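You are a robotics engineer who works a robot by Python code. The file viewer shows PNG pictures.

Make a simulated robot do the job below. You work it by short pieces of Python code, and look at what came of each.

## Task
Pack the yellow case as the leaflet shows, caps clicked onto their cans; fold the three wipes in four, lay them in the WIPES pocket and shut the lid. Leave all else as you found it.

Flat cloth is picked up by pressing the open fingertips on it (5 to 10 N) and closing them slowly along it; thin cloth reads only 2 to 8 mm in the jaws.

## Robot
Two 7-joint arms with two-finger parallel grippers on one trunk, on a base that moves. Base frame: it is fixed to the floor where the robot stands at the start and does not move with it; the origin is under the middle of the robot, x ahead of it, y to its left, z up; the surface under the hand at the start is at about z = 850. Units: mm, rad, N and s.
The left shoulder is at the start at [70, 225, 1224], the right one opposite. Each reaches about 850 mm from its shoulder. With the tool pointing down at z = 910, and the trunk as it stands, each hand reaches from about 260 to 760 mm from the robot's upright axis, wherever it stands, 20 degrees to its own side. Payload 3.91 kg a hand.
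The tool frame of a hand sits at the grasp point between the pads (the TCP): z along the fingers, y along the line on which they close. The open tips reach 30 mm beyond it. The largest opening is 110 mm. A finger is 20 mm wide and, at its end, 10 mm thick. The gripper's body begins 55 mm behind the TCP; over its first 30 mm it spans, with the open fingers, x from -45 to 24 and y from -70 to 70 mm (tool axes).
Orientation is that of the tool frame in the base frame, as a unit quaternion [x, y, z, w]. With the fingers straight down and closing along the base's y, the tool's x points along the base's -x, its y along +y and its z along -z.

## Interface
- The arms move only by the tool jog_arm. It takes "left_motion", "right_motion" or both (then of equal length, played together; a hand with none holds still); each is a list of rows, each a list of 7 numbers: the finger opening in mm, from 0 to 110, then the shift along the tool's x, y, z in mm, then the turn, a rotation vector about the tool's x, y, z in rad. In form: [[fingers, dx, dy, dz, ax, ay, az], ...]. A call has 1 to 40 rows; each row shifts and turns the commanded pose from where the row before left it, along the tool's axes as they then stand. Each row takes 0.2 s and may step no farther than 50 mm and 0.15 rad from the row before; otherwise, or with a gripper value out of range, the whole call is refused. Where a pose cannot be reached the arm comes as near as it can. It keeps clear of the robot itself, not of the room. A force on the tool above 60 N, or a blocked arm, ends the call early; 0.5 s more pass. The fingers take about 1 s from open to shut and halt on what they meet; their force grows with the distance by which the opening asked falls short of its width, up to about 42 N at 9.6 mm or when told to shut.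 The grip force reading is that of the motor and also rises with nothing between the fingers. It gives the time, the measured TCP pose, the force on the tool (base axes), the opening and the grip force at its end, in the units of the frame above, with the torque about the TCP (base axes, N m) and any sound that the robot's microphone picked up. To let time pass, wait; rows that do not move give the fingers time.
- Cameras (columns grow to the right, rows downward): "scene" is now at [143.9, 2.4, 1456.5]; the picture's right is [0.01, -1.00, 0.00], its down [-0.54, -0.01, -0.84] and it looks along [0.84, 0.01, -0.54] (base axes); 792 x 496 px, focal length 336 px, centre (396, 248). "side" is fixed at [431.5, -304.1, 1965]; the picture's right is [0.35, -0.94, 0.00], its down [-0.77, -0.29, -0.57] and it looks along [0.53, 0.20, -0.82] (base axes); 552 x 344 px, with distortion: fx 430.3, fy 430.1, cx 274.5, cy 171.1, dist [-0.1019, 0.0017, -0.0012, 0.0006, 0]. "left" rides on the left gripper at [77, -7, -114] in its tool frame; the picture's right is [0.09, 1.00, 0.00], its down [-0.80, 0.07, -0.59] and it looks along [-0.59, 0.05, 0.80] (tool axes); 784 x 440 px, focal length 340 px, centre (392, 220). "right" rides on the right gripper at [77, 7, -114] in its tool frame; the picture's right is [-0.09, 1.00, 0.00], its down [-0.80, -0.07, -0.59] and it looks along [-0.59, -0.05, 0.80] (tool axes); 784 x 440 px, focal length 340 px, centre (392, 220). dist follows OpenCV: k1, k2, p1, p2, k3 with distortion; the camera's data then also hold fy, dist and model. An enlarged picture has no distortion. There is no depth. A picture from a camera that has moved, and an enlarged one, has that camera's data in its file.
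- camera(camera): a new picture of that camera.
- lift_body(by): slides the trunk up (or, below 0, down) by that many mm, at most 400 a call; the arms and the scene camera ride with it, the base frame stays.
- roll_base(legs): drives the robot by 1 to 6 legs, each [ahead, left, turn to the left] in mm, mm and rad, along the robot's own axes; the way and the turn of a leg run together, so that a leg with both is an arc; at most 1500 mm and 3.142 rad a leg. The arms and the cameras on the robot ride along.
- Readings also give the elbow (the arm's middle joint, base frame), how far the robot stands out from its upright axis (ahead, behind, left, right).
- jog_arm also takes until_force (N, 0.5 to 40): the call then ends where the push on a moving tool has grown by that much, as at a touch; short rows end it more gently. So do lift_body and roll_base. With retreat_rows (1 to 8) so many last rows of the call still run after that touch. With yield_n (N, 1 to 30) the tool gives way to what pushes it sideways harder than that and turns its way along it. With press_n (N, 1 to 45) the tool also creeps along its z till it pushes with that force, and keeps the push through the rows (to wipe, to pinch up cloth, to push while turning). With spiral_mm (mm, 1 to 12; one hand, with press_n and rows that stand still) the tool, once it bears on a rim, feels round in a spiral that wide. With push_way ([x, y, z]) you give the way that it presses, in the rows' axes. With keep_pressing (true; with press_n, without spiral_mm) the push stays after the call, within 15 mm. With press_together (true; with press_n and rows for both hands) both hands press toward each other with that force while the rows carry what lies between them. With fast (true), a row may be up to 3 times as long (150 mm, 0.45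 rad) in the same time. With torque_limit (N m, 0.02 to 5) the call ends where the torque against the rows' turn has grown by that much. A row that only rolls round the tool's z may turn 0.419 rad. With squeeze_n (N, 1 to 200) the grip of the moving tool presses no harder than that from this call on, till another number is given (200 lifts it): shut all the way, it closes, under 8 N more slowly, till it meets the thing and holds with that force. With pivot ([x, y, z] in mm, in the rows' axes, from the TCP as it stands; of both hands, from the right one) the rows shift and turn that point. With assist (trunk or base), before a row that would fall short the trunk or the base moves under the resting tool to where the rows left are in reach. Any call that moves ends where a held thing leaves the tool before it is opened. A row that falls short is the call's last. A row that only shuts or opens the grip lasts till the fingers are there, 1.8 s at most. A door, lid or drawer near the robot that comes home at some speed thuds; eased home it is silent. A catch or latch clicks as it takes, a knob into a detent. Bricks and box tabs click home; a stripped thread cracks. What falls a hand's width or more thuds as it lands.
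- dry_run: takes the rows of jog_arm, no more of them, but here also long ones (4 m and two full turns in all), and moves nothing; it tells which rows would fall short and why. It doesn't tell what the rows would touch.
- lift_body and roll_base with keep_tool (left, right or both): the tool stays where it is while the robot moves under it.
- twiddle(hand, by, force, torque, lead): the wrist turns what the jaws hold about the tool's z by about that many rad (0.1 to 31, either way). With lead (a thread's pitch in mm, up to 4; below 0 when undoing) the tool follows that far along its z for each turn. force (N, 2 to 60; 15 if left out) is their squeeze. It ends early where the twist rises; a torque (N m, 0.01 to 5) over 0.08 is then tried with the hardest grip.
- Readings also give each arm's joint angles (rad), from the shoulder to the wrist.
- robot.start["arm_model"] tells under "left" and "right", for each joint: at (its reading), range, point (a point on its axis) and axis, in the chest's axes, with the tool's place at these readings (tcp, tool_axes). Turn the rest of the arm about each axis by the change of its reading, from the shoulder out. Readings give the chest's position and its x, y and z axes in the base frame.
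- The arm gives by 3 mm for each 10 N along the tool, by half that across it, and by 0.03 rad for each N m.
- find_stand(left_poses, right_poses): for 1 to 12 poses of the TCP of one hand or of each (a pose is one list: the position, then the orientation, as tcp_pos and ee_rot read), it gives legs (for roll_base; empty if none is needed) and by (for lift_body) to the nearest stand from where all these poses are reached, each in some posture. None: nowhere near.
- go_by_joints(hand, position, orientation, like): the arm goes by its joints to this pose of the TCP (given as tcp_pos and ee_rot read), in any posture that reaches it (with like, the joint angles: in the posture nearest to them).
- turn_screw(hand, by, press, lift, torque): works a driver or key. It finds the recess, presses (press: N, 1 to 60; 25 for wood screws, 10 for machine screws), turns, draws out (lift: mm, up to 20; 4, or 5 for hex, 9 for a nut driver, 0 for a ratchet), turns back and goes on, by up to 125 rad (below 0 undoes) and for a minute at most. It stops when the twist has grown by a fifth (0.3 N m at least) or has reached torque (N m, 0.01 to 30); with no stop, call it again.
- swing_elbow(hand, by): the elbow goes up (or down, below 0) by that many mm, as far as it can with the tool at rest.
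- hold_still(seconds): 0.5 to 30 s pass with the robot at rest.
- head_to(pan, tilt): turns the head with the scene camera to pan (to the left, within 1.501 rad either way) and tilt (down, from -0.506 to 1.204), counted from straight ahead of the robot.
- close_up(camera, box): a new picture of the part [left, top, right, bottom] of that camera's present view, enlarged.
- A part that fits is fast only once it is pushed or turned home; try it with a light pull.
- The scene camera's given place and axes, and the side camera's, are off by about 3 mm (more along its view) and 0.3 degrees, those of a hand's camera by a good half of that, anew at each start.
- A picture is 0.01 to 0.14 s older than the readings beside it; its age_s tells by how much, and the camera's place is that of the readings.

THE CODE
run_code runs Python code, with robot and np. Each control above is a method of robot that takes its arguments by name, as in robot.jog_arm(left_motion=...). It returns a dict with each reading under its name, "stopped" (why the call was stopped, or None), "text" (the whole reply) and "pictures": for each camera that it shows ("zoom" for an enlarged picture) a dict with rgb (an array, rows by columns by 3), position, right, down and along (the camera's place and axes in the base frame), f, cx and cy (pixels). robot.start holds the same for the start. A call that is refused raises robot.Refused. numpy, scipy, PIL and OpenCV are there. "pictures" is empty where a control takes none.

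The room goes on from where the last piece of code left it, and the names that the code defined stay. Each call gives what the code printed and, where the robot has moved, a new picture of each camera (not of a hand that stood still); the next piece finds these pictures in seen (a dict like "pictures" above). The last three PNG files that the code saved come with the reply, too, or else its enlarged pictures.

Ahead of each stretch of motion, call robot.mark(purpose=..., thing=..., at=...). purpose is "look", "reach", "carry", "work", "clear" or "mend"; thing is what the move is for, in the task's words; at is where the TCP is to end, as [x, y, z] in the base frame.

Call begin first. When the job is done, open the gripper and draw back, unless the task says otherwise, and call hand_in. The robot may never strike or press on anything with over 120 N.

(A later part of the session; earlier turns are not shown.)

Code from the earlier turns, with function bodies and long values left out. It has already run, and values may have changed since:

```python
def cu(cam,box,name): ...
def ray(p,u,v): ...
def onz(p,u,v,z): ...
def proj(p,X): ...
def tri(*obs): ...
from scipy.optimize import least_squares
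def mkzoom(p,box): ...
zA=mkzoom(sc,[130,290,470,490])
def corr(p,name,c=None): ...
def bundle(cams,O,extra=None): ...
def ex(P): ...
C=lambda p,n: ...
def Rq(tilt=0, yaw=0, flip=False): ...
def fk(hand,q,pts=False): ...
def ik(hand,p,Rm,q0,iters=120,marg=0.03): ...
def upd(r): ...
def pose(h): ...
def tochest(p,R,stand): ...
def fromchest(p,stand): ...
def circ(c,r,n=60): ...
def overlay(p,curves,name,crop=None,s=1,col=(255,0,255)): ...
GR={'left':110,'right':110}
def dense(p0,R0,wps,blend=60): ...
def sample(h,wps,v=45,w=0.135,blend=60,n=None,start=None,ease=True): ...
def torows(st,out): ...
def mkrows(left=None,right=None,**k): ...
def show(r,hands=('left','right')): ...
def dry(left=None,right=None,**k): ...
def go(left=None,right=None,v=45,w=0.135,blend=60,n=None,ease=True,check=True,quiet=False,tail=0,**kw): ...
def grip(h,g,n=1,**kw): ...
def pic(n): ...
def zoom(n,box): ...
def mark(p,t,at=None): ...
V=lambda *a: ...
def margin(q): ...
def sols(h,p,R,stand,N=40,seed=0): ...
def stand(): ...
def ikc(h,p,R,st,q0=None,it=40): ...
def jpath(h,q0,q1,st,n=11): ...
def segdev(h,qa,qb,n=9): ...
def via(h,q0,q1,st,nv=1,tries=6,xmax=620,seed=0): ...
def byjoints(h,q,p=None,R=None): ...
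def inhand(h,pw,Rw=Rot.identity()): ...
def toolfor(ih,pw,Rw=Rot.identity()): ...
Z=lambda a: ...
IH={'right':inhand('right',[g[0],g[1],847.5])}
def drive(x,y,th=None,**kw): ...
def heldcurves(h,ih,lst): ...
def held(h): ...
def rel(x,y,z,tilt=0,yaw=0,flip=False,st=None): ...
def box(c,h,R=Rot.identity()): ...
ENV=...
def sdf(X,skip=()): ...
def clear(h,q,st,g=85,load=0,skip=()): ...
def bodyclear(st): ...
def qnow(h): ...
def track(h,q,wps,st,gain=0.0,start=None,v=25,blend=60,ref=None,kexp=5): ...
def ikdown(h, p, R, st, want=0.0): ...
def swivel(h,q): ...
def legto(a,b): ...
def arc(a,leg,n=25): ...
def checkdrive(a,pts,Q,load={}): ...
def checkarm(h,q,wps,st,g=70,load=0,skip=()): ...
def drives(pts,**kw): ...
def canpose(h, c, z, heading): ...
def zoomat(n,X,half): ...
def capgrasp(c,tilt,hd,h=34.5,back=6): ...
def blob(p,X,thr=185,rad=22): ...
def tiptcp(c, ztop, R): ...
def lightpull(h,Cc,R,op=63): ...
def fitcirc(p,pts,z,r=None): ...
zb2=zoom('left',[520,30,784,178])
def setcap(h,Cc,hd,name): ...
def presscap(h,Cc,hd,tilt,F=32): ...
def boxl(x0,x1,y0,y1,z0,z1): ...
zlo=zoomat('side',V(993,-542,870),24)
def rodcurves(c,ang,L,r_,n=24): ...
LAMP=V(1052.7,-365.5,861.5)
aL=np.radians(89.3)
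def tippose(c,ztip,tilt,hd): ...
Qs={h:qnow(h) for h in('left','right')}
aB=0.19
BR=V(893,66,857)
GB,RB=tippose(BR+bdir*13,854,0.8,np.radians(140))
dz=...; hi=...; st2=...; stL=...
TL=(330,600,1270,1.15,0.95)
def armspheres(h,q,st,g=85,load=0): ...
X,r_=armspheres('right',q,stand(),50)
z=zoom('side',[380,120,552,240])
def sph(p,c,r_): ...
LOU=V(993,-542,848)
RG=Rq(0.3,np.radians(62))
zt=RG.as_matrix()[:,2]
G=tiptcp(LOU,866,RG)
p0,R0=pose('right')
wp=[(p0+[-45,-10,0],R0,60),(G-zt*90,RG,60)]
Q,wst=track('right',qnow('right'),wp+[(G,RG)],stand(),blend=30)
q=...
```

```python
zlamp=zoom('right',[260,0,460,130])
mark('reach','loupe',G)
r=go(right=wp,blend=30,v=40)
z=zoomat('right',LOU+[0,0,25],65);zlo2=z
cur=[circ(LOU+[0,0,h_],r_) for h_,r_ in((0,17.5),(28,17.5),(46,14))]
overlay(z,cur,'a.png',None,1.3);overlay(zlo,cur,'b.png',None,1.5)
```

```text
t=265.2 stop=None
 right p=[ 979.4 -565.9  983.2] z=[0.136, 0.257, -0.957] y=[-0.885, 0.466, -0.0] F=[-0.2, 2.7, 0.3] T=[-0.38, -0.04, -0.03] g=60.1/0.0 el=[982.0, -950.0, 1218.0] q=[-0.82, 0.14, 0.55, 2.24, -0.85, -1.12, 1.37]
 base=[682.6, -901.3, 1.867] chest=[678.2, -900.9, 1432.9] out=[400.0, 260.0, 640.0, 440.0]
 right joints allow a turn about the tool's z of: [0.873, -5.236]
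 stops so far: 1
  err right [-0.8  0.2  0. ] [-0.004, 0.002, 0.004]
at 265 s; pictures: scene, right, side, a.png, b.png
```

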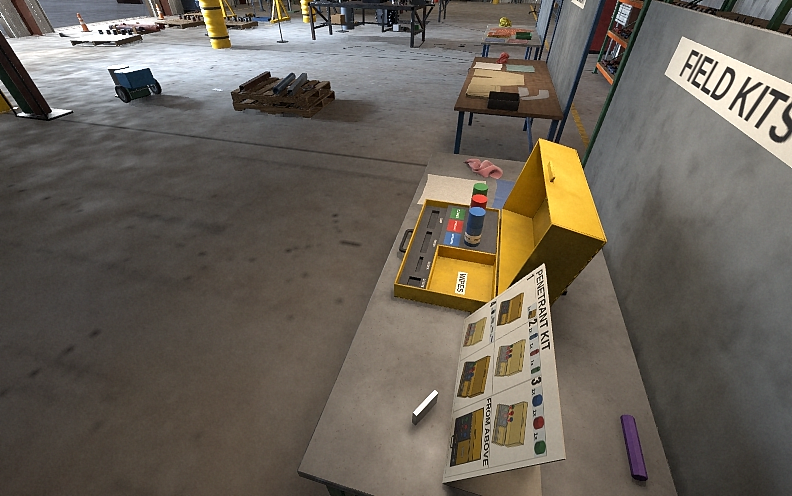

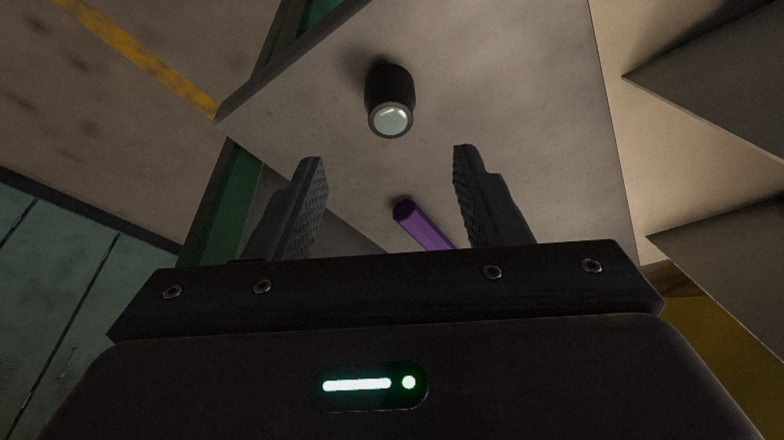

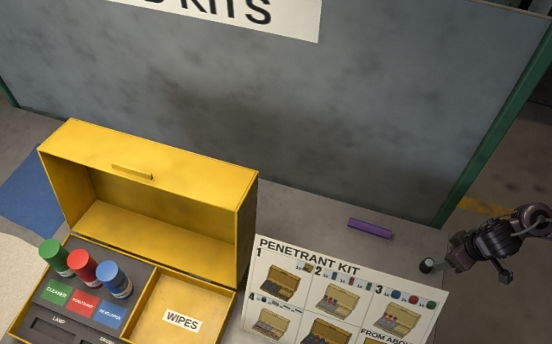

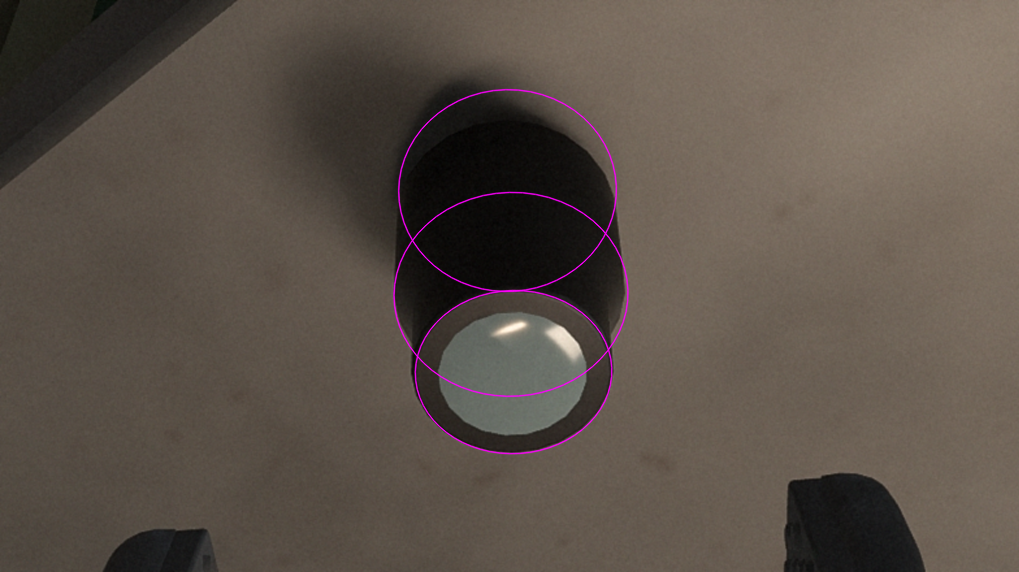

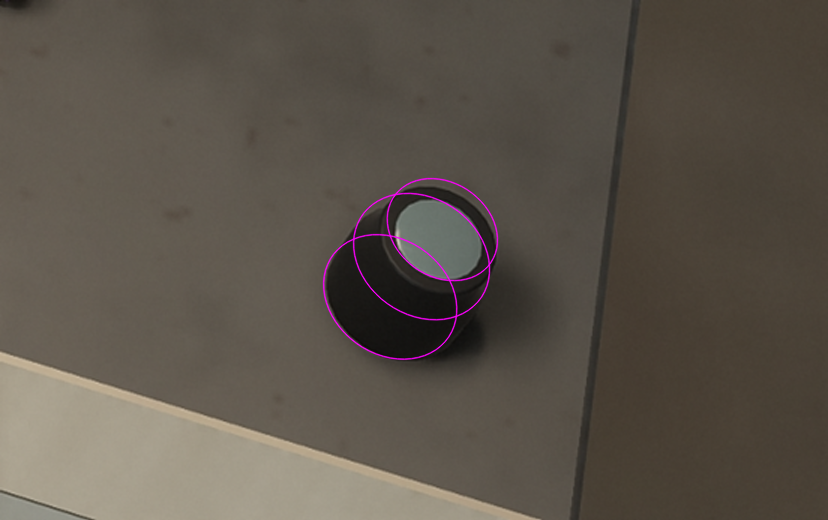

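```python
X,e=tri((zlo2,513/1.3,373/1.3),(zlo,438/1.5,239/1.5));print(X,e)
LOU=V(*onz(zlo2,513/1.3,373/1.3,X[2])[:2],848);hL=X[2]-848
cur=[circ(LOU+[0,0,h_],r_) for h_,r_ in((0,17.5),(22,17.5),(hL,14.5))]
overlay(zlo2,cur,'a.png',[250,40,530,380],2);overlay(zlo,cur,'b.png',[180,100,380,260],3)
```

```text
[ 992.3 -541.8  892. ] [1.2, 1.2]
at 265 s; pictures: a.png, b.png
```

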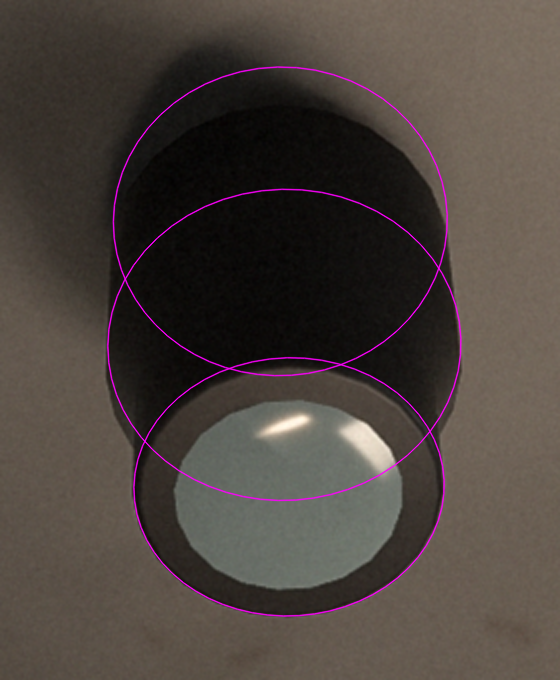

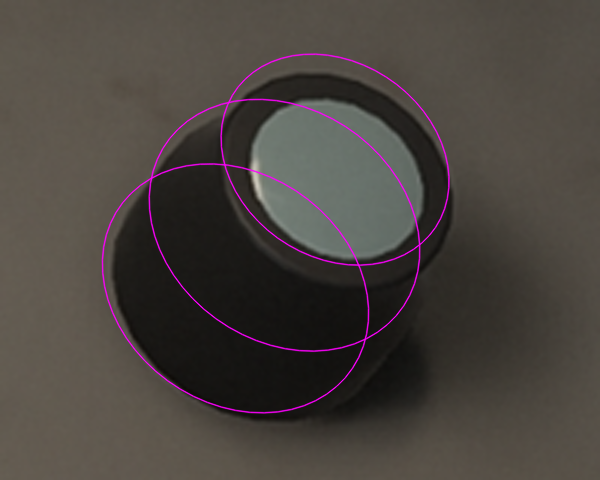

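```python
def onx(p,u,v,x):
    o,d=ray(p,u,v);return o+d*(x-o[0])/d[0]
cA=C(zA,'scene')
print('slot floors',onx(cA,677,305,505.2),onx(cA,570,315,491),onx(cA,410,314,491.2),onx(cA,220,311,491.2))
LOU=V(*onz(zlo2,513/1.3,373/1.3,888.5)[:2],848);print(LOU)
G=tiptcp(LOU,864,RG)+RG.apply([-3,0,0])*[1,1,0]
r=go(right=[(G,RG,56)],v=30)
r=grip('right',0,squeeze_n=12)
v_,R_=inhand('right',LOU);print(v_);v_[1]=0;IH['right']=(v_,R_)
z=zoom('right',[290,70,490,220]);z['rgb']=np.clip(z['rgb']*1.8,0,255).astype(np.uint8)
overlay(z,heldcurves('right',IH['right'],[(0,17.5),(26,17.5),(40.5,14.5)]),'a.png',None,1.3)
```

```text
slot floors [505.2 -42.7 856.4] [491.   41.5 864.3] [491.2 166.4 862.3] [491.2 315.  862.7]
[ 994.9 -539.   848. ]
t=266.6 stop=None
 right p=[ 997.6 -535.8  895.3] z=[0.138, 0.263, -0.955] y=[-0.883, 0.469, 0.002] F=[0.4, 0.9, -0.1] T=[-0.27, -0.05, 0.01] g=57.1/0.1 el=[1028.0, -909.0, 1215.0] q=[-0.75, 0.35, 0.32, 1.91, -0.45, -0.95, 1.22]
 base=[682.6, -901.3, 1.867] chest=[678.5, -900.6, 1433.1] out=[400.0, 260.0, 640.0, 460.0]
 right joints allow a turn about the tool's z of: [1.222, -5.411]
 stops so far: 1
  err right [1.7 1.3 0.1] [0.002, 0.001, 0.0]
t=269.4 stop=None
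 right p=[ 996.9 -536.5  896.1] z=[0.146, 0.263, -0.954] y=[-0.884, 0.468, -0.006] F=[-1.0, 1.3, -0.4] T=[-0.13, -0.12, -0.02] g=31.9/7.0 el=[1030.1, -909.0, 1217.0] q=[-0.75, 0.35, 0.31, 1.92, -0.42, -0.96, 1.21]
 base=[682.6, -901.3, 1.867] chest=[678.2, -901.0, 1433.1] out=[400.0, 260.0, 640.0, 450.0]
 right joints allow a turn about the tool's z of: [1.222, -5.411]
 stops so far: 1
[17.5  0.9 44.9]
at 269 s; pictures: scene, right, side, a.png
```

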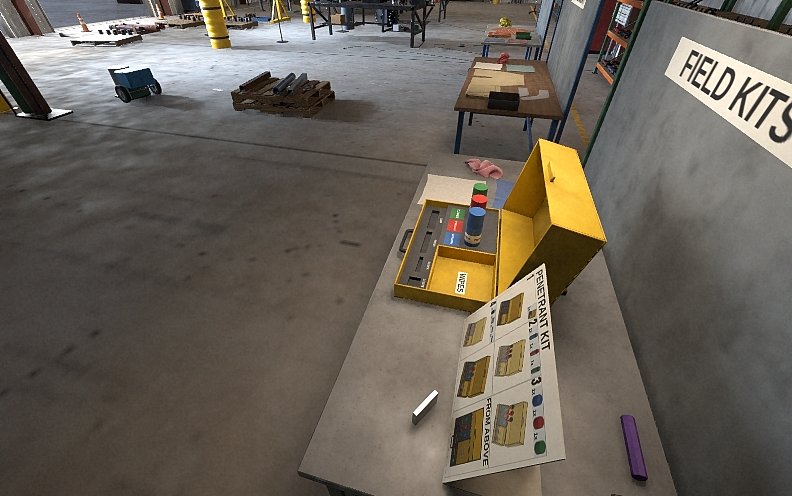

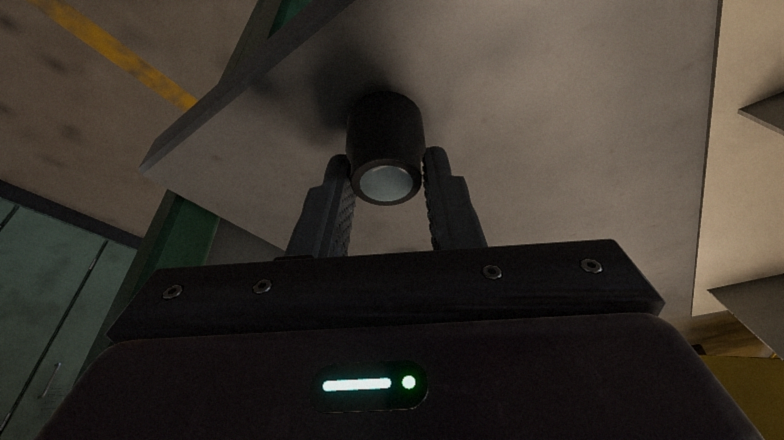

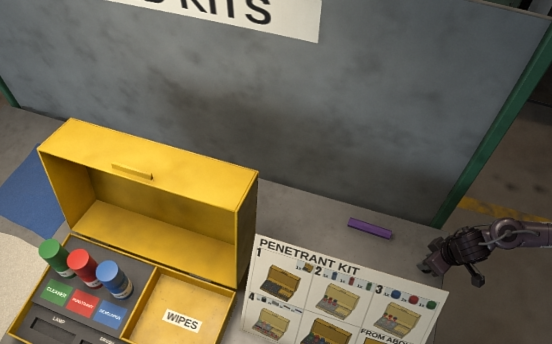

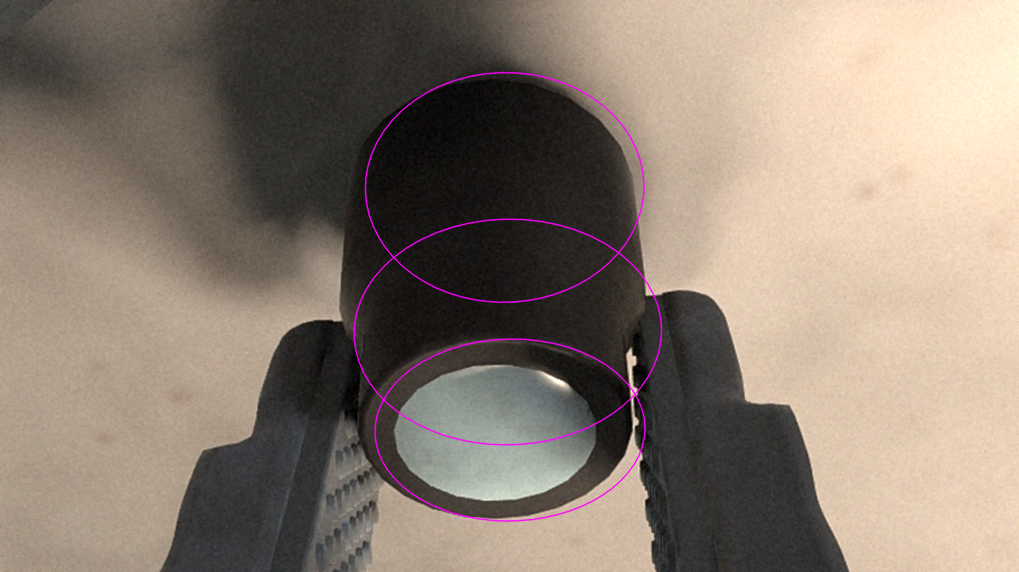

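```python
mark('mend','loupe',pose('right')[0])
p0,R0=pose('right');hv=V(np.cos(np.radians(62)),np.sin(np.radians(62)),0)
LOU2=held('right')[0]
upd(robot.jog_arm(right_motion=[[44,0,0,0,0,0,0]]));GR['right']=44
r=go(right=[(p0-hv*8-[0,0,0.5],RG,44)],quiet=True)
r=grip('right',0,squeeze_n=14)
v_,R_=inhand('right',LOU2);print(v_);v_[1]=0;IH['right']=(v_,R_)
z=zoom('right',[290,70,490,220]);z['rgb']=np.clip(z['rgb']*1.8,0,255).astype(np.uint8)
overlay(z,heldcurves('right',IH['right'],[(0,17.5),(26,17.5),(40.5,14.5)]),'a.png',None,1.3)
```

```text
t=272.6 stop=None
 right p=[ 993.2 -543.7  896. ] z=[0.14, 0.261, -0.955] y=[-0.88, 0.476, 0.001] F=[2.2, 0.6, -0.3] T=[-0.24, 0.24, 0.08] g=32.2/12.2 el=[1028.0, -915.0, 1219.0] q=[-0.77, 0.34, 0.31, 1.94, -0.42, -0.96, 1.21]
 base=[682.6, -901.3, 1.867] chest=[678.4, -900.9, 1433.1] out=[400.0, 260.0, 640.0, 450.0]
 right joints allow a turn about the tool's z of: [1.222, -5.411]
 stops so far: 1
[ 9.4 -0.2 47.3]
at 273 s; pictures: scene, right, side, a.png
```

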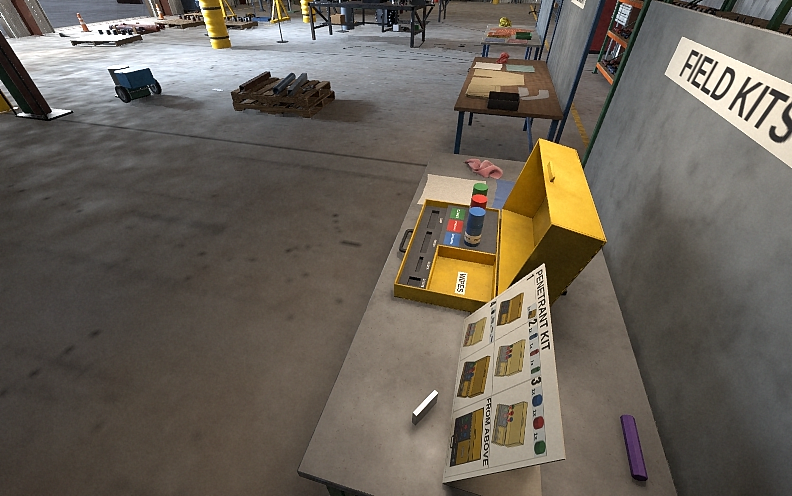

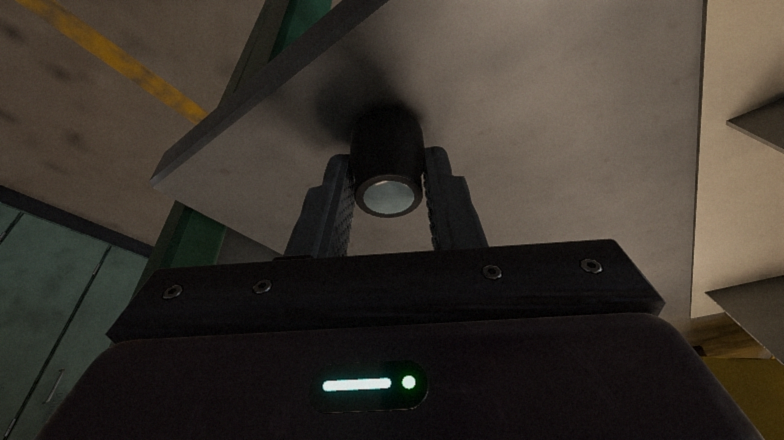

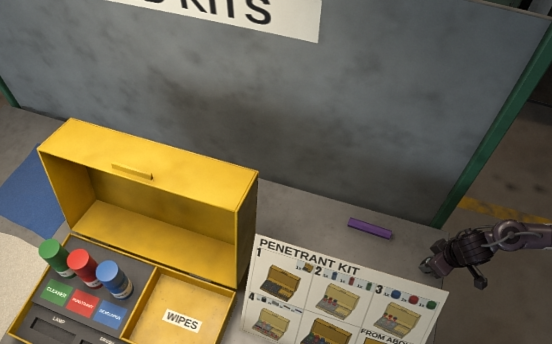

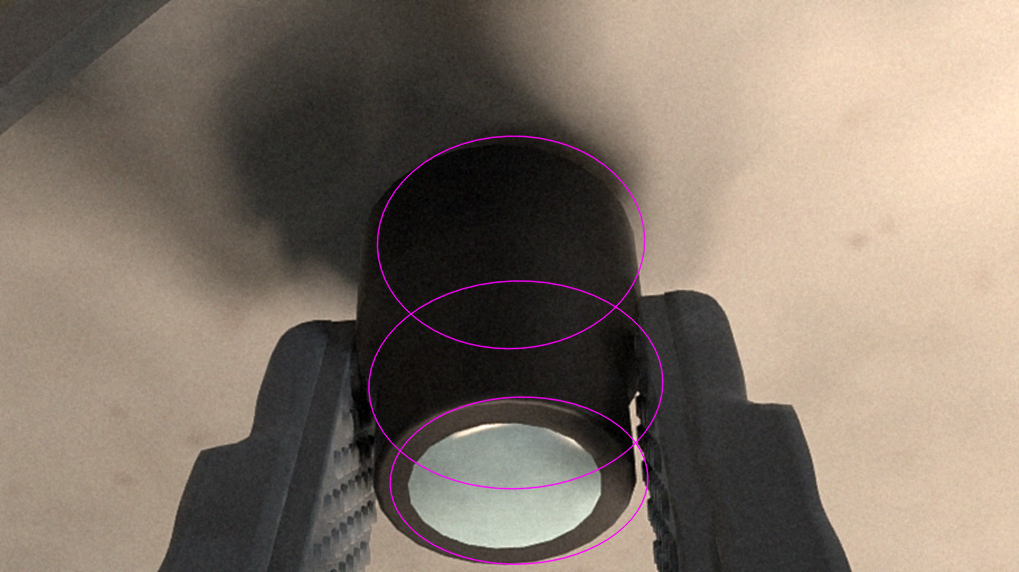

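```python
mark('carry','loupe',[486,-42,910])
p0,R0=pose('right')
r=go(right=[(p0+[0,0,60],R0,0),(V(960,-570,1080),Rq(0.6,np.radians(70)))],blend=50)
Qs={h:qnow(h) for h in('left','right')}
for mid in((660,-1020,72),(700,-1040,66)):
  stL=checkdrive(stand(),[mid,(1035,-872,33)],Qs,{'right':50})
dz=-270;hi=(V(1005,20,1230),Rq(0.85,np.radians(100)))
q=checkarm('left',Qs['left'],[hi],stL,70)
print([clear('left',q,(*stL[:3],stL[3]+d),74) for d in np.linspace(0,dz,6)]);st2=(*stL[:3],stL[3]+dz)
q=checkarm('left',q,[(GB+[22,-12,48],RB),(GB,RB)],st2,84,skip=('table',));print(bodyclear(st2),fromchest(fk('left',q,True)[2][3:6],st2) if 0 else [fromchest(x,st2) for x in fk('left',q,True)[2][3:6]],clear('right',Qs['right'],st2))
```

```text
Traceback (most recent call last):
  File "code91", line 4, in <module>
    r=go(right=[(p0+[0,0,60],R0,0),(V(960,-570,1080),Rq(0.6,np.radians(70)))],blend=50)
  File "code16", line 70, in go
    if 'every row is in reach' not in t: raise RuntimeError(t)
                                         ^^^^^^^^^^^^^^^^^^^^^
RuntimeError: right hand would fall short: row 5, 6 (row 5: joint 1, 4 at its end (1 is at the shoulder); short by 9.0 mm and 0.017 rad; no clear posture reaches the last pose from here; it does with the base 71.0 mm ahead and 71.0 to the left; it does with the tool turned by [-0.07, -0.209, -0.14] rad about the base axes; with assist the robot looks for a place from which the rows are in reach)
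at 273 s; pictures: scene, side
```

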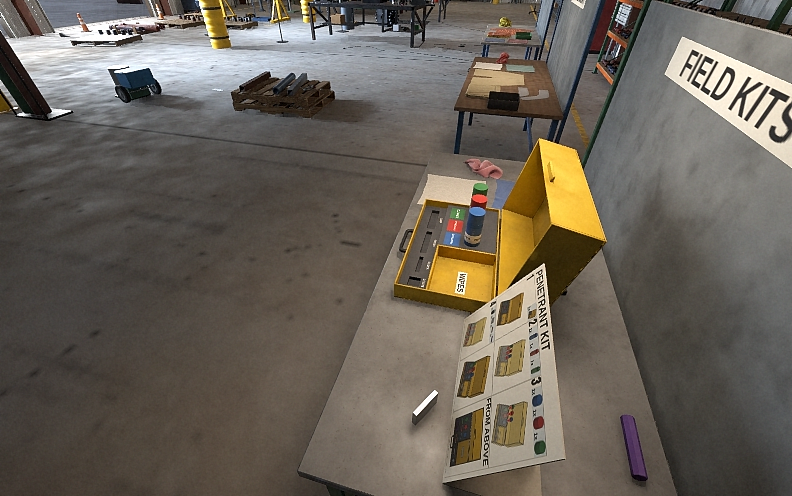

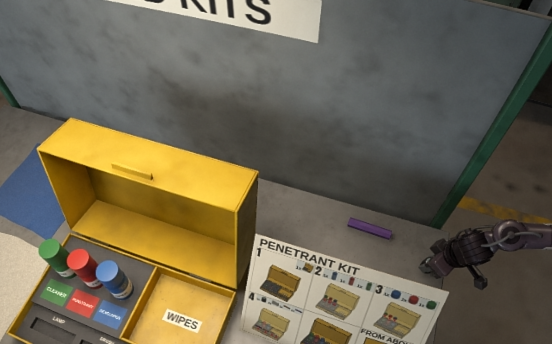

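```python
r=go(right=[(p0+[-8,0,110],R0,0)])
Qs={h:qnow(h) for h in('left','right')}
for mid in((660,-1020,72),(700,-1040,66)):
  stL=checkdrive(stand(),[mid,(1035,-872,33)],Qs,{'right':50})
dz=-270;hi=(V(1005,20,1230),Rq(0.85,np.radians(100)))
q=checkarm('left',Qs['left'],[hi],stL,70)
print([clear('left',q,(*stL[:3],stL[3]+d),74) for d in np.linspace(0,dz,6)]);st2=(*stL[:3],stL[3]+dz)
q=checkarm('left',q,[(GB+[22,-12,48],RB),(GB,RB)],st2,84,skip=('table',));print(bodyclear(st2),[fromchest(x,st2) for x in fk('left',q,True)[2][3:6]],clear('right',Qs['right'],st2))
```

```text
t=273.8 stop=None
 right p=[ 985.  -544.1 1006.7] z=[0.14, 0.261, -0.955] y=[-0.88, 0.476, 0.001] F=[-0.3, 0.3, -1.5] T=[-0.18, -0.1, -0.04] g=32.2/11.9 el=[935.0, -910.0, 1174.0] q=[-0.58, 0.02, 0.73, 2.22, -1.27, -1.23, 1.52]
 base=[682.6, -901.3, 1.867] chest=[677.6, -900.3, 1433.0] out=[400.0, 260.0, 640.0, 460.0]
 right joints allow a turn about the tool's z of: [0.524, -5.411]
 stops so far: 1
  err right [-0.2 -0.4  0.7] [0.0, 0.0, 0.0]
 to (660, -1020) leg [-120.76, 21.87, -0.61] body (63, 'legR') {'left': (361, 'table', 3), 'right': (55, 'post', 12)}
 to (1035, -872) leg [352.47, -211.47, -0.68] body (44, 'board') {'left': (55, 'leaflet', 5), 'right': (247, 'board', 14)}
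 to (700, -1040) leg [-140.34, -26.43, -0.72] body (63, 'legR') {'left': (360, 'table', 3), 'right': (49, 'post', 12)}
 to (1035, -872) leg [350.13, -147.66, -0.58] body (44, 'board') {'left': (59, 'board', 12), 'right': (312, 'board', 14)}
  left worst 0.0 clear (18, 'leaflet', 3) end (37, 'board', 9) [0.27, 0.65, 0.62, 1.41, 0.09, -1.26, 0.38] margin 0.21
[(37, 'board', 9), (30, 'lid', 22), (23, 'lid', 14), (27, 'lid', 14), (37, 'board', 9), (29, 'table', 3)]
  left worst 0.1 clear (13, 'lid', 23) end (13, 'lid', 23) [0.61, 0.89, 0.07, 0.67, 0.4, -1.25, 0.88] margin 0.62
(44, 'board') [array([ 950.7, -377.6, 1020.8]), array([1024.2, -102.5,  997.7]), array([1022.1,  -29.2, 1013.4])] (368, 'board', 0)
at 274 s; pictures: scene, right, side
```

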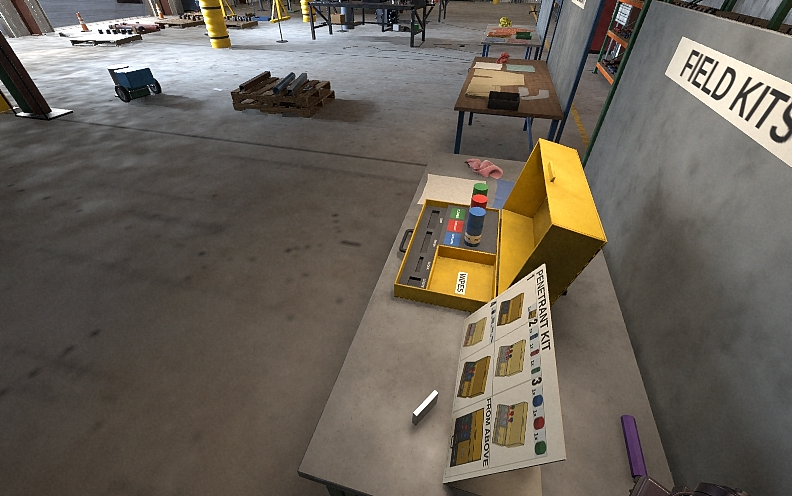

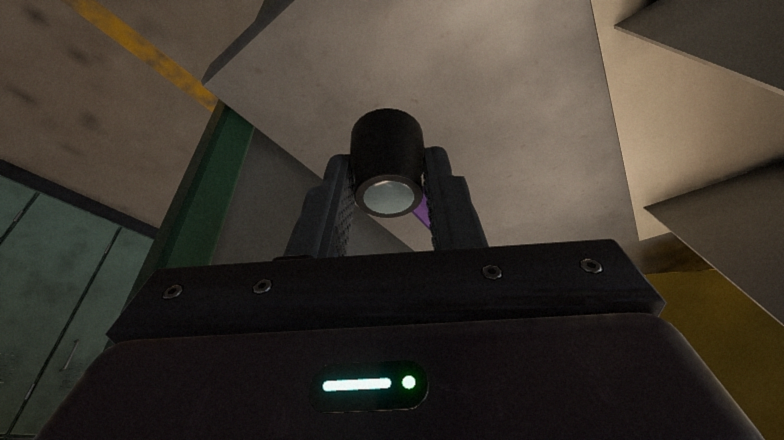

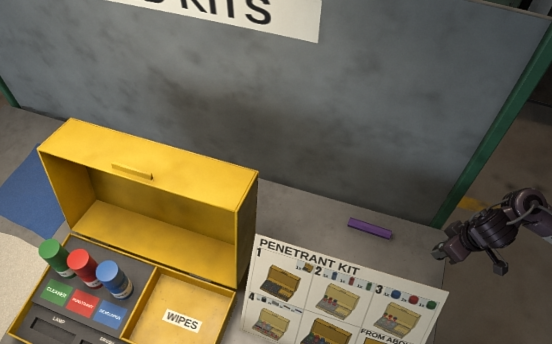

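```python
mark('reach','brush',GB)
r=drives([(650,-1025,72),(1032,-876,33.5)])
stL=stand();print(bodyclear(stL))
q=checkarm('left',qnow('left'),[hi],stL,70)
print([clear('left',q,(*stL[:3],stL[3]+d),74) for d in np.linspace(0,dz,6)]);st2=(*stL[:3],stL[3]+dz)
q=checkarm('left',q,[(GB+[22,-12,48],RB),(GB,RB)],st2,84,skip=('table',));print(bodyclear(st2),[fromchest(x,st2) for x in fk('left',q,True)[2][3:6]])
```

```text
t=278.5 stop=None
 left p=[ 993.2 -204.5 1266.1] z=[0.071, 0.913, -0.401] y=[-0.997, 0.076, -0.003] F=[0.5, -0.5, -2.1] T=[0.42, 0.13, 0.03] g=84.0/0.0 el=[905.0, -666.0, 1138.0] q=[-0.23, -0.0, 0.92, 2.39, -0.13, -1.08, 0.29]
 right p=[ 1456.7 -1067.6  1005.4] z=[0.288, -0.06, -0.956] y=[0.205, 0.979, 0.001] F=[0.0, 0.4, -1.6] T=[-0.14, 0.18, -0.09] g=32.2/11.3 el=[1091.0, -1125.0, 1174.0] q=[-0.58, 0.02, 0.72, 2.22, -1.26, -1.23, 1.52]
 base=[1026.1, -875.9, 0.579] chest=[1027.0, -874.3, 1433.0] out=[400.0, 260.0, 640.0, 460.0]
 stops so far: 1
(48, 'legR')
  left worst 0.0 clear (9, 'leaflet', 3) end (37, 'board', 9) [0.29, 0.66, 0.58, 1.38, 0.11, -1.25, 0.39] margin 0.2
[(37, 'board', 9), (30, 'lid', 22), (23, 'lid', 14), (27, 'lid', 14), (37, 'board', 9), (33, 'table', 3)]
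  left worst 0.1 clear (13, 'lid', 23) end (13, 'lid', 23) [0.68, 0.88, 0.02, 0.61, 0.4, -1.23, 0.89] margin 0.57
(48, 'legR') [array([ 951.2, -377.6, 1027.3]), array([1024.2, -102.8,  999.1]), array([1022.1,  -29.2, 1013.4])]
at 279 s; pictures: scene, right, left, side
```

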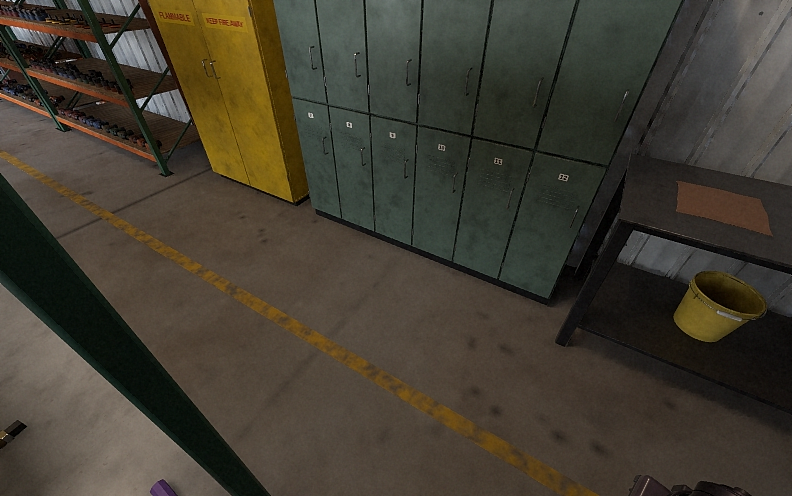

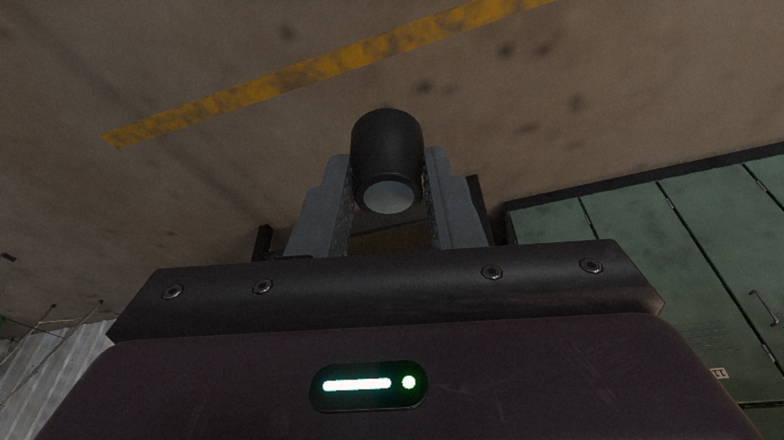

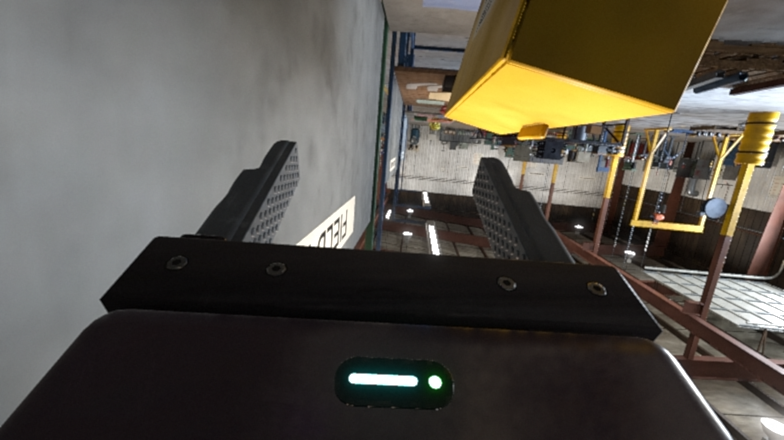

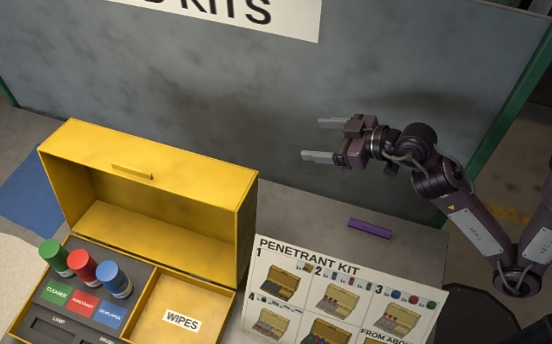

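```python
best=None
for x in(985,1005,1025):
  for zz in(1260,1300,1340):
    for hd in(85,100,115):
      for tl in(0.9,1.15):
        wp=[(V(x,-70,zz),Rq(tl,np.radians(hd)),84),hi]
        Q,wst=track('left',qnow('left'),wp,stL,blend=80);c=min(clear('left',q,stL,84) for q in Q)
        if wst<1 and(best is None or c[0]>best[0][0]):best=(c,(x,zz,hd,tl),wp)
print(best[:2])
```

```text
((37, 'board', 9), (985, 1260, 85, 0.9))
at 279 s; pictures: none, as the robot has not moved
```

```python
r=go(left=best[2],blend=80,v=40)
q=qnow('left');cl=[clear('left',q,(*stL[:3],stand()[3]+d),84) for d in np.linspace(0,dz,10)];print(cl)
st2=(*stL[:3],stand()[3]+dz)
q2=checkarm('left',q,[(GB+[22,-12,48],RB),(GB,RB)],st2,84,skip=('table',))
assert min(c[0] for c in cl)>12
r=upd(robot.lift_body(by=dz));show(r)
```

```text
t=281.1 stop=None
 left p=[1004.    20.7 1229.8] z=[-0.129, 0.74, -0.66] y=[-0.985, -0.171, 0.002] F=[0.6, 0.3, -3.0] T=[0.24, 0.14, 0.2] g=84.0/0.0 el=[917.0, -439.0, 1223.0] q=[0.28, 0.69, 0.58, 1.38, 0.02, -1.25, 0.49]
 base=[1026.2, -875.9, 0.579] chest=[1026.3, -872.2, 1433.0] out=[530.0, 260.0, 810.0, 460.0]
 left joints allow a turn about the tool's z of: [5.236, -5.76]
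 stops so far: 1
  err left [-1.   0.7 -0.2] [-0.0, 0.002, -0.003]
[(35, 'board', 9), (27, 'lid', 23), (28, 'lid', 22), (24, 'leaflet', 3), (20, 'leaflet', 3), (26, 'lid', 14), (33, 'lid', 14), (35, 'board', 9), (35, 'board', 9), (35, 'board', 9)]
  left worst 0.1 clear (13, 'lid', 23) end (13, 'lid', 23) [0.66, 0.89, 0.01, 0.63, 0.34, -1.25, 0.96] margin 0.59
t=284.9 stop=None
 left p=[1003.7   19.5  961.2] z=[-0.126, 0.741, -0.66] y=[-0.986, -0.168, -0.0] F=[0.9, 0.9, -2.5] T=[0.35, 0.17, 0.14] g=84.0/0.1 el=[915.0, -438.0, 954.0] q=[0.28, 0.7, 0.58, 1.38, 0.0, -1.25, 0.51]
 right p=[ 1455.3 -1067.6   736.5] z=[0.29, -0.06, -0.955] y=[0.205, 0.979, 0.001] F=[0.1, 0.4, -0.8] T=[-0.28, 0.1, -0.03] g=32.2/12.2 el=[1090.0, -1125.0, 905.0] q=[-0.58, 0.02, 0.73, 2.22, -1.26, -1.23, 1.51]
 base=[1026.2, -875.9, 0.579] chest=[1025.8, -873.2, 1163.4] out=[530.0, 260.0, 810.0, 460.0]
 stops so far: 1
at 285 s; pictures: scene, right, left, side
```

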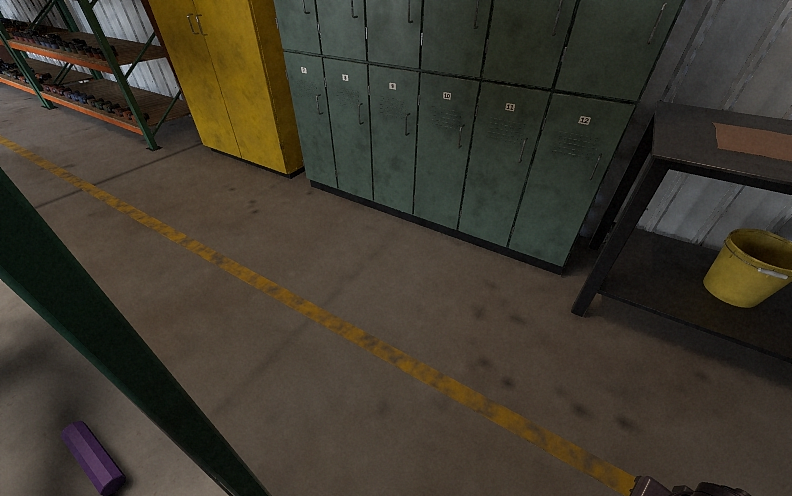

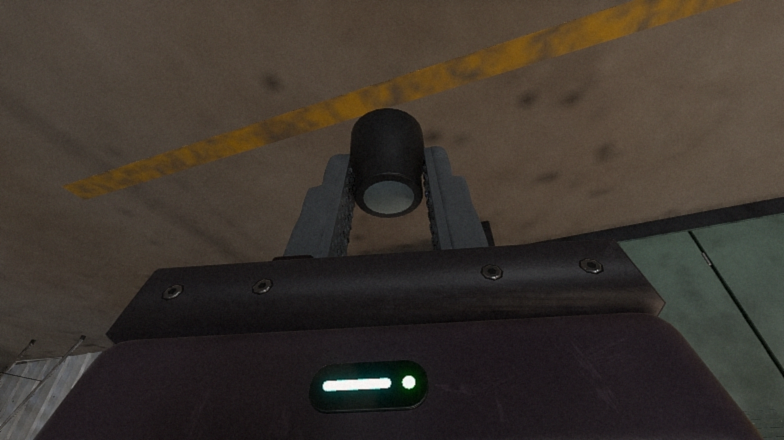

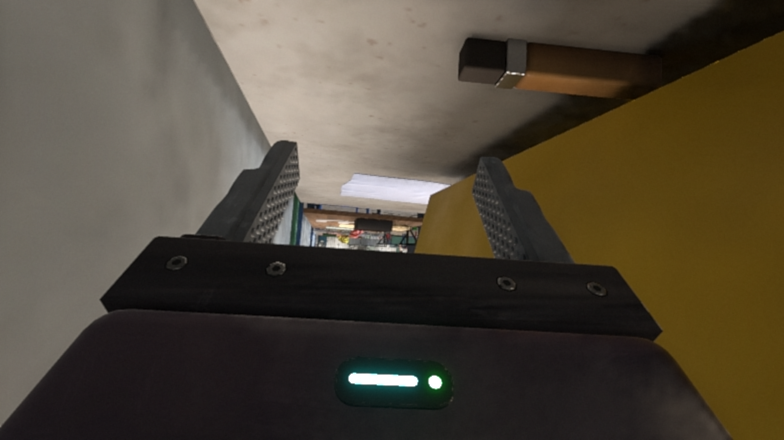

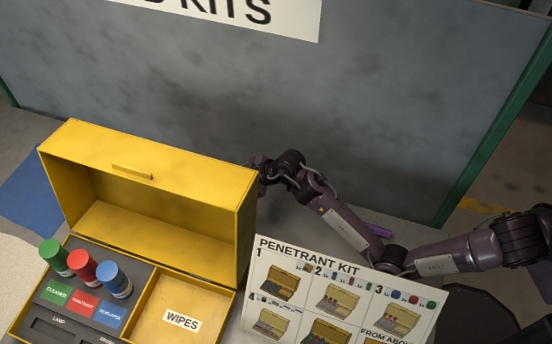

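```python
def boxcurves(c,R,x0,x1,w,z0,z1):
    return [c+R.apply(cv) for cv in boxl(x0,x1,-w/2,w/2,z0,z1)]
def brushcurves(c,R): return boxcurves(c,R,-60.5,60.5,18,-9,9)+boxcurves(c,R,24.5,36.5,19,-9.3,9.5)
zb3=zoom('left',[440,0,700,146]);zb3['rgb']=np.clip(zb3['rgb']*1.6,0,255).astype(np.uint8)
overlay(zb3,brushcurves(BR,Z(aB)),'a.png',None,1.4);overlay(zb2,brushcurves(BR,Z(aB)),'b.png',None,1.4)
r=go(left=[(V(985,35,955),Rq(0.82,np.radians(120)),84),(GB+[22,-12,48],RB,84)],v=30,blend=40)
z=zoom('left',[200,0,600,225]);z['rgb']=np.clip(z['rgb']*1.6,0,255).astype(np.uint8);zb4=z
overlay(z,brushcurves(BR,Z(aB)),'c.png',None,1.4)
```

```text
t=286.9 stop=None
 left p=[939.9  46.7 927.1] z=[-0.552, 0.456, -0.697] y=[-0.639, -0.77, 0.002] F=[0.3, -0.4, -2.5] T=[0.22, 0.18, 0.17] g=84.0/0.1 el=[934.0, -380.0, 1031.0] q=[0.65, 0.92, -0.03, 0.79, 0.37, -1.42, 0.94]
 base=[1026.2, -875.9, 0.579] chest=[1026.0, -872.6, 1163.4] out=[530.0, 260.0, 860.0, 460.0]
 left joints allow a turn about the tool's z of: [5.411, -2.967]
 stops so far: 1
  err left [ 0.2  0.3 -1.9] [-0.002, 0.001, 0.005]
at 287 s; pictures: scene, left, side, a.png, b.png, c.png
```

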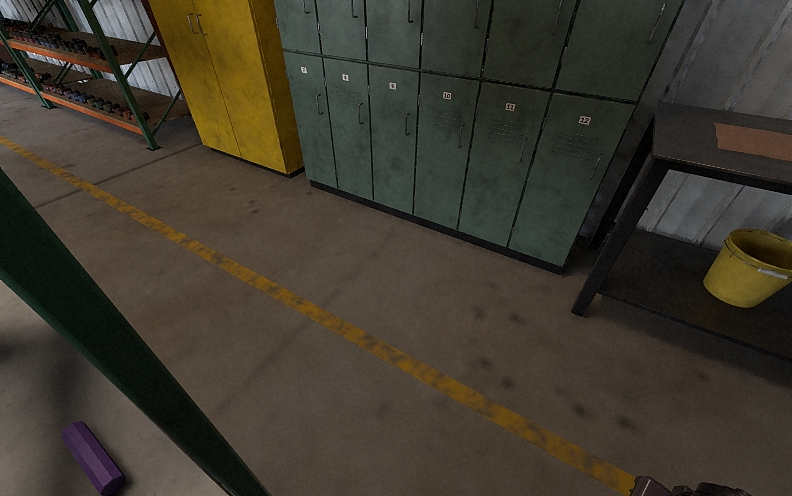

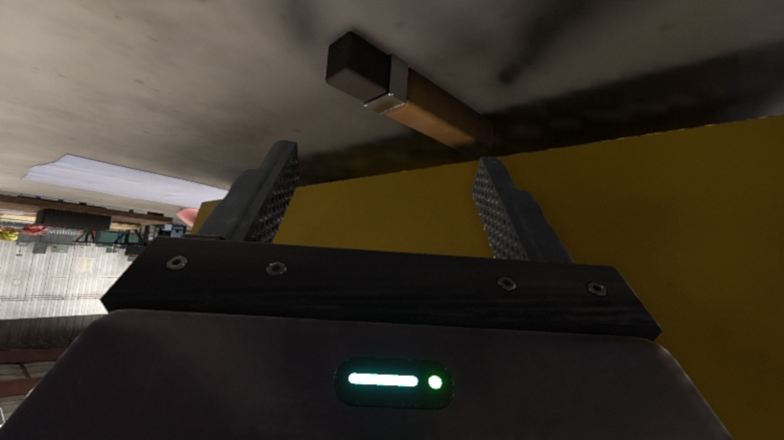

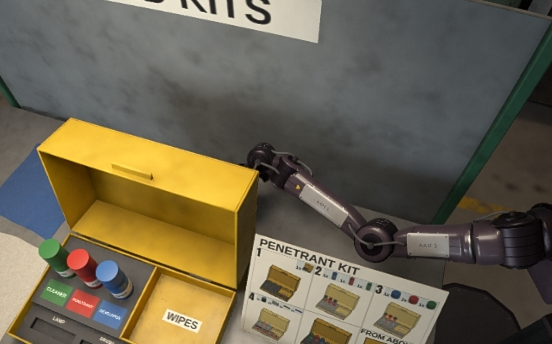

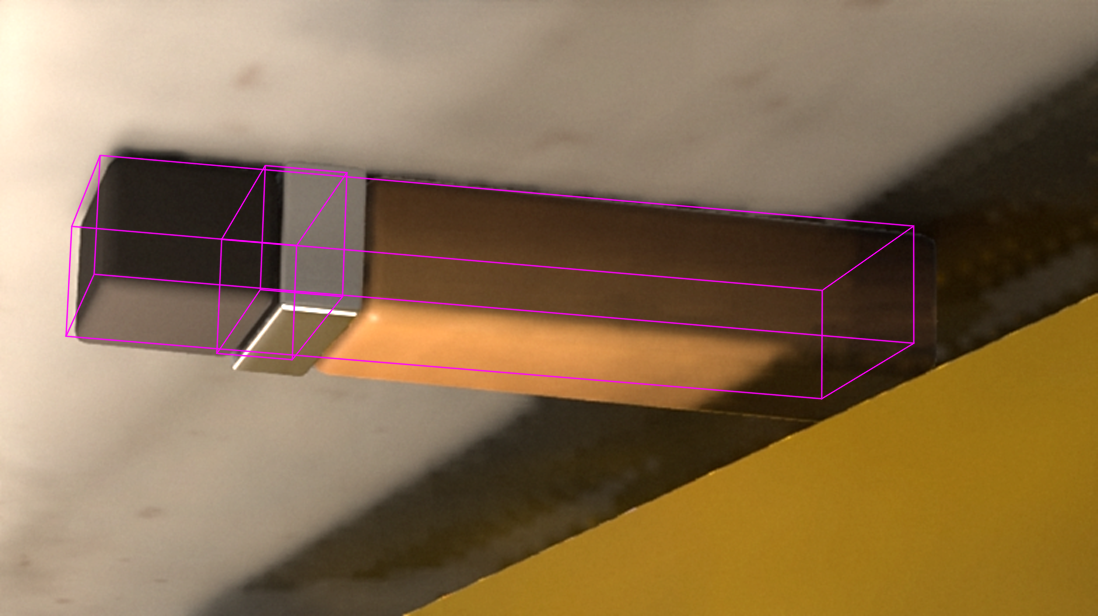

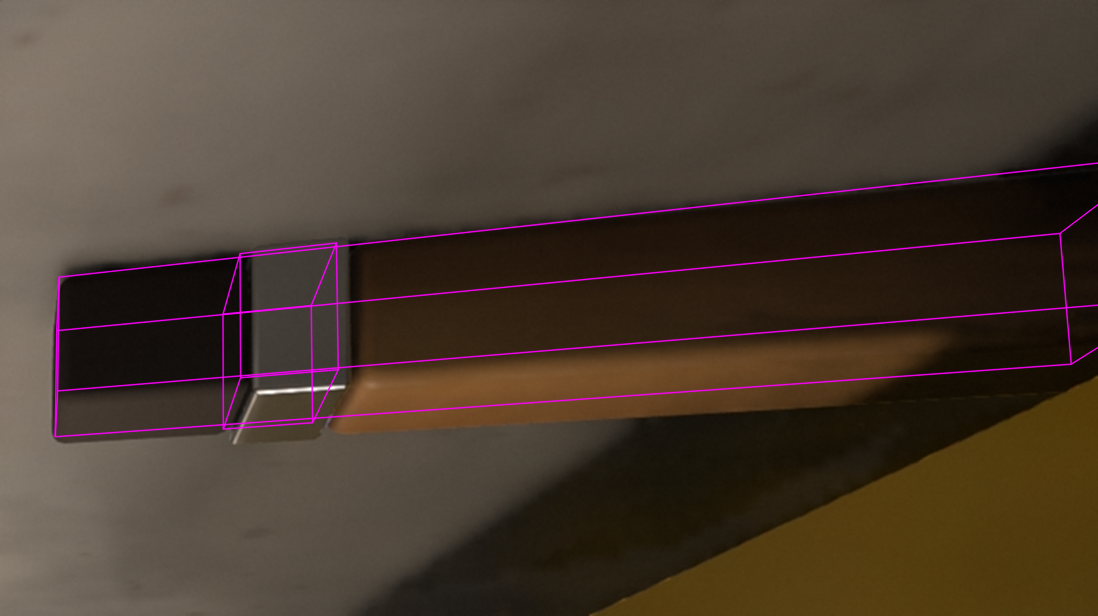

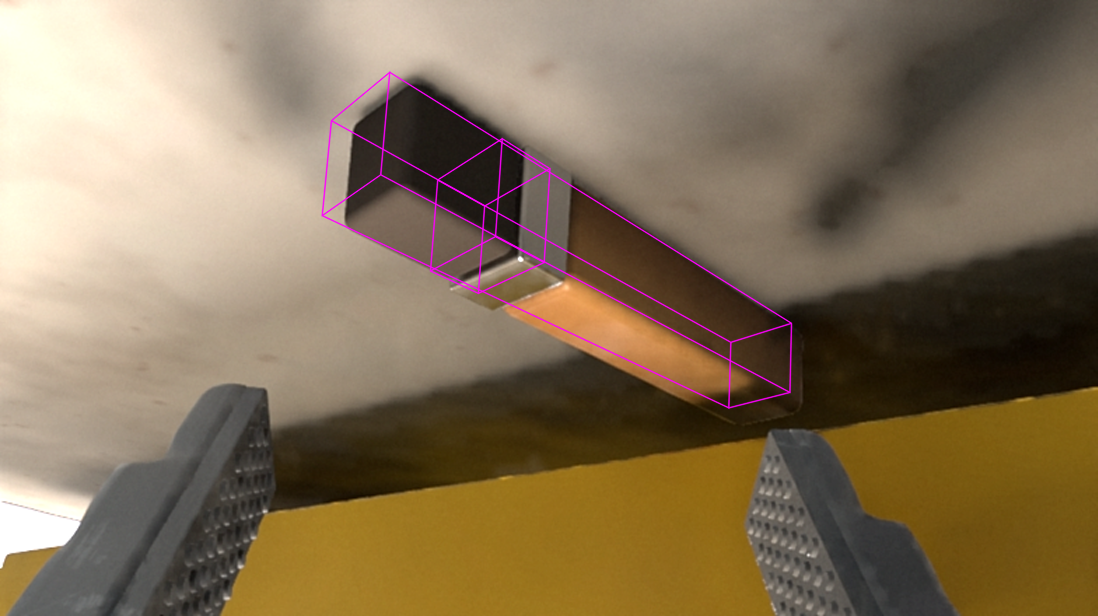

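```python
obs=[(zb3,'f1',-1,1,283,306),(zb3,'f0',-1,1,357,314),(zb3,'f1',1,1,234,369),(zb3,'f1',-1,0,287,163),(zb3,'f0',-1,0,366,170),(zb3,'h',-1,0,934,238),(zb3,'h',-1,1,935,362),
(zb3,'b',-1,0,115,155),(zb3,'b',-1,1,95,275),(zb3,'b',1,1,77,341),(zb3,'b',1,0,82,228),
(zb2,'f1',-1,1,257,393),(zb2,'f0',-1,1,345,386),(zb2,'f1',1,1,235,443),(zb2,'f1',-1,0,253,248),(zb2,'f0',-1,0,347,238),
(zb4,'f1',-1,1,521,259),(zb4,'f0',-1,1,564,283),(zb4,'f1',1,1,451,289),(zb4,'f1',-1,0,527,148),(zb4,'f0',-1,0,571,177),(zb4,'h',-1,0,801,335),(zb4,'h',-1,1,800,410),(zb4,'h',1,1,740,425),
(zb4,'b',-1,0,416,78),(zb4,'b',1,0,353,124),(zb4,'b',1,1,346,221),(zb4,'b',-1,1,404,180)]
def bpt(x,k,sy,top):
    L,f0,f1,Wf,Hf,W,H,Wb,Hb=x[4:13];s={'h':-L/2,'b':L/2,'f0':f0,'f1':f1}[k];w,h_={'h':(W,H),'b':(Wb,Hb)}.get(k,(Wf,Hf))
    return V(s,sy*w/2,(top-0.5)*h_)
def res(x):
    r=[]
    for p,k,sy,top,u,v in obs:
        off=x[13:16] if p is zb2 else 0
        r+=list(proj(p,x[:3]+off+Z(x[3]).apply(bpt(x,k,sy,top)))-V(u,v)/1.4)
    return np.r_[r,x[13:16]/2,(x[2]-x[8]/2-848)/1.0]
s=least_squares(res,[893,66,857,.19,121,24,36,19,19,18,18,17,17,0,0,0]);BX=s.x;print(np.round(BX,2).tolist(),np.abs(s.fun).max())
```

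```text
[894.09, 60.76, 861.45, 0.16, 121.01, 24.48, 35.48, 17.77, 21.22, 17.72, 18.96, 17.21, 17.61, 0.29, -0.39, -0.54] 7.87188351316405
at 287 s; pictures: none, as the robot has not moved
```

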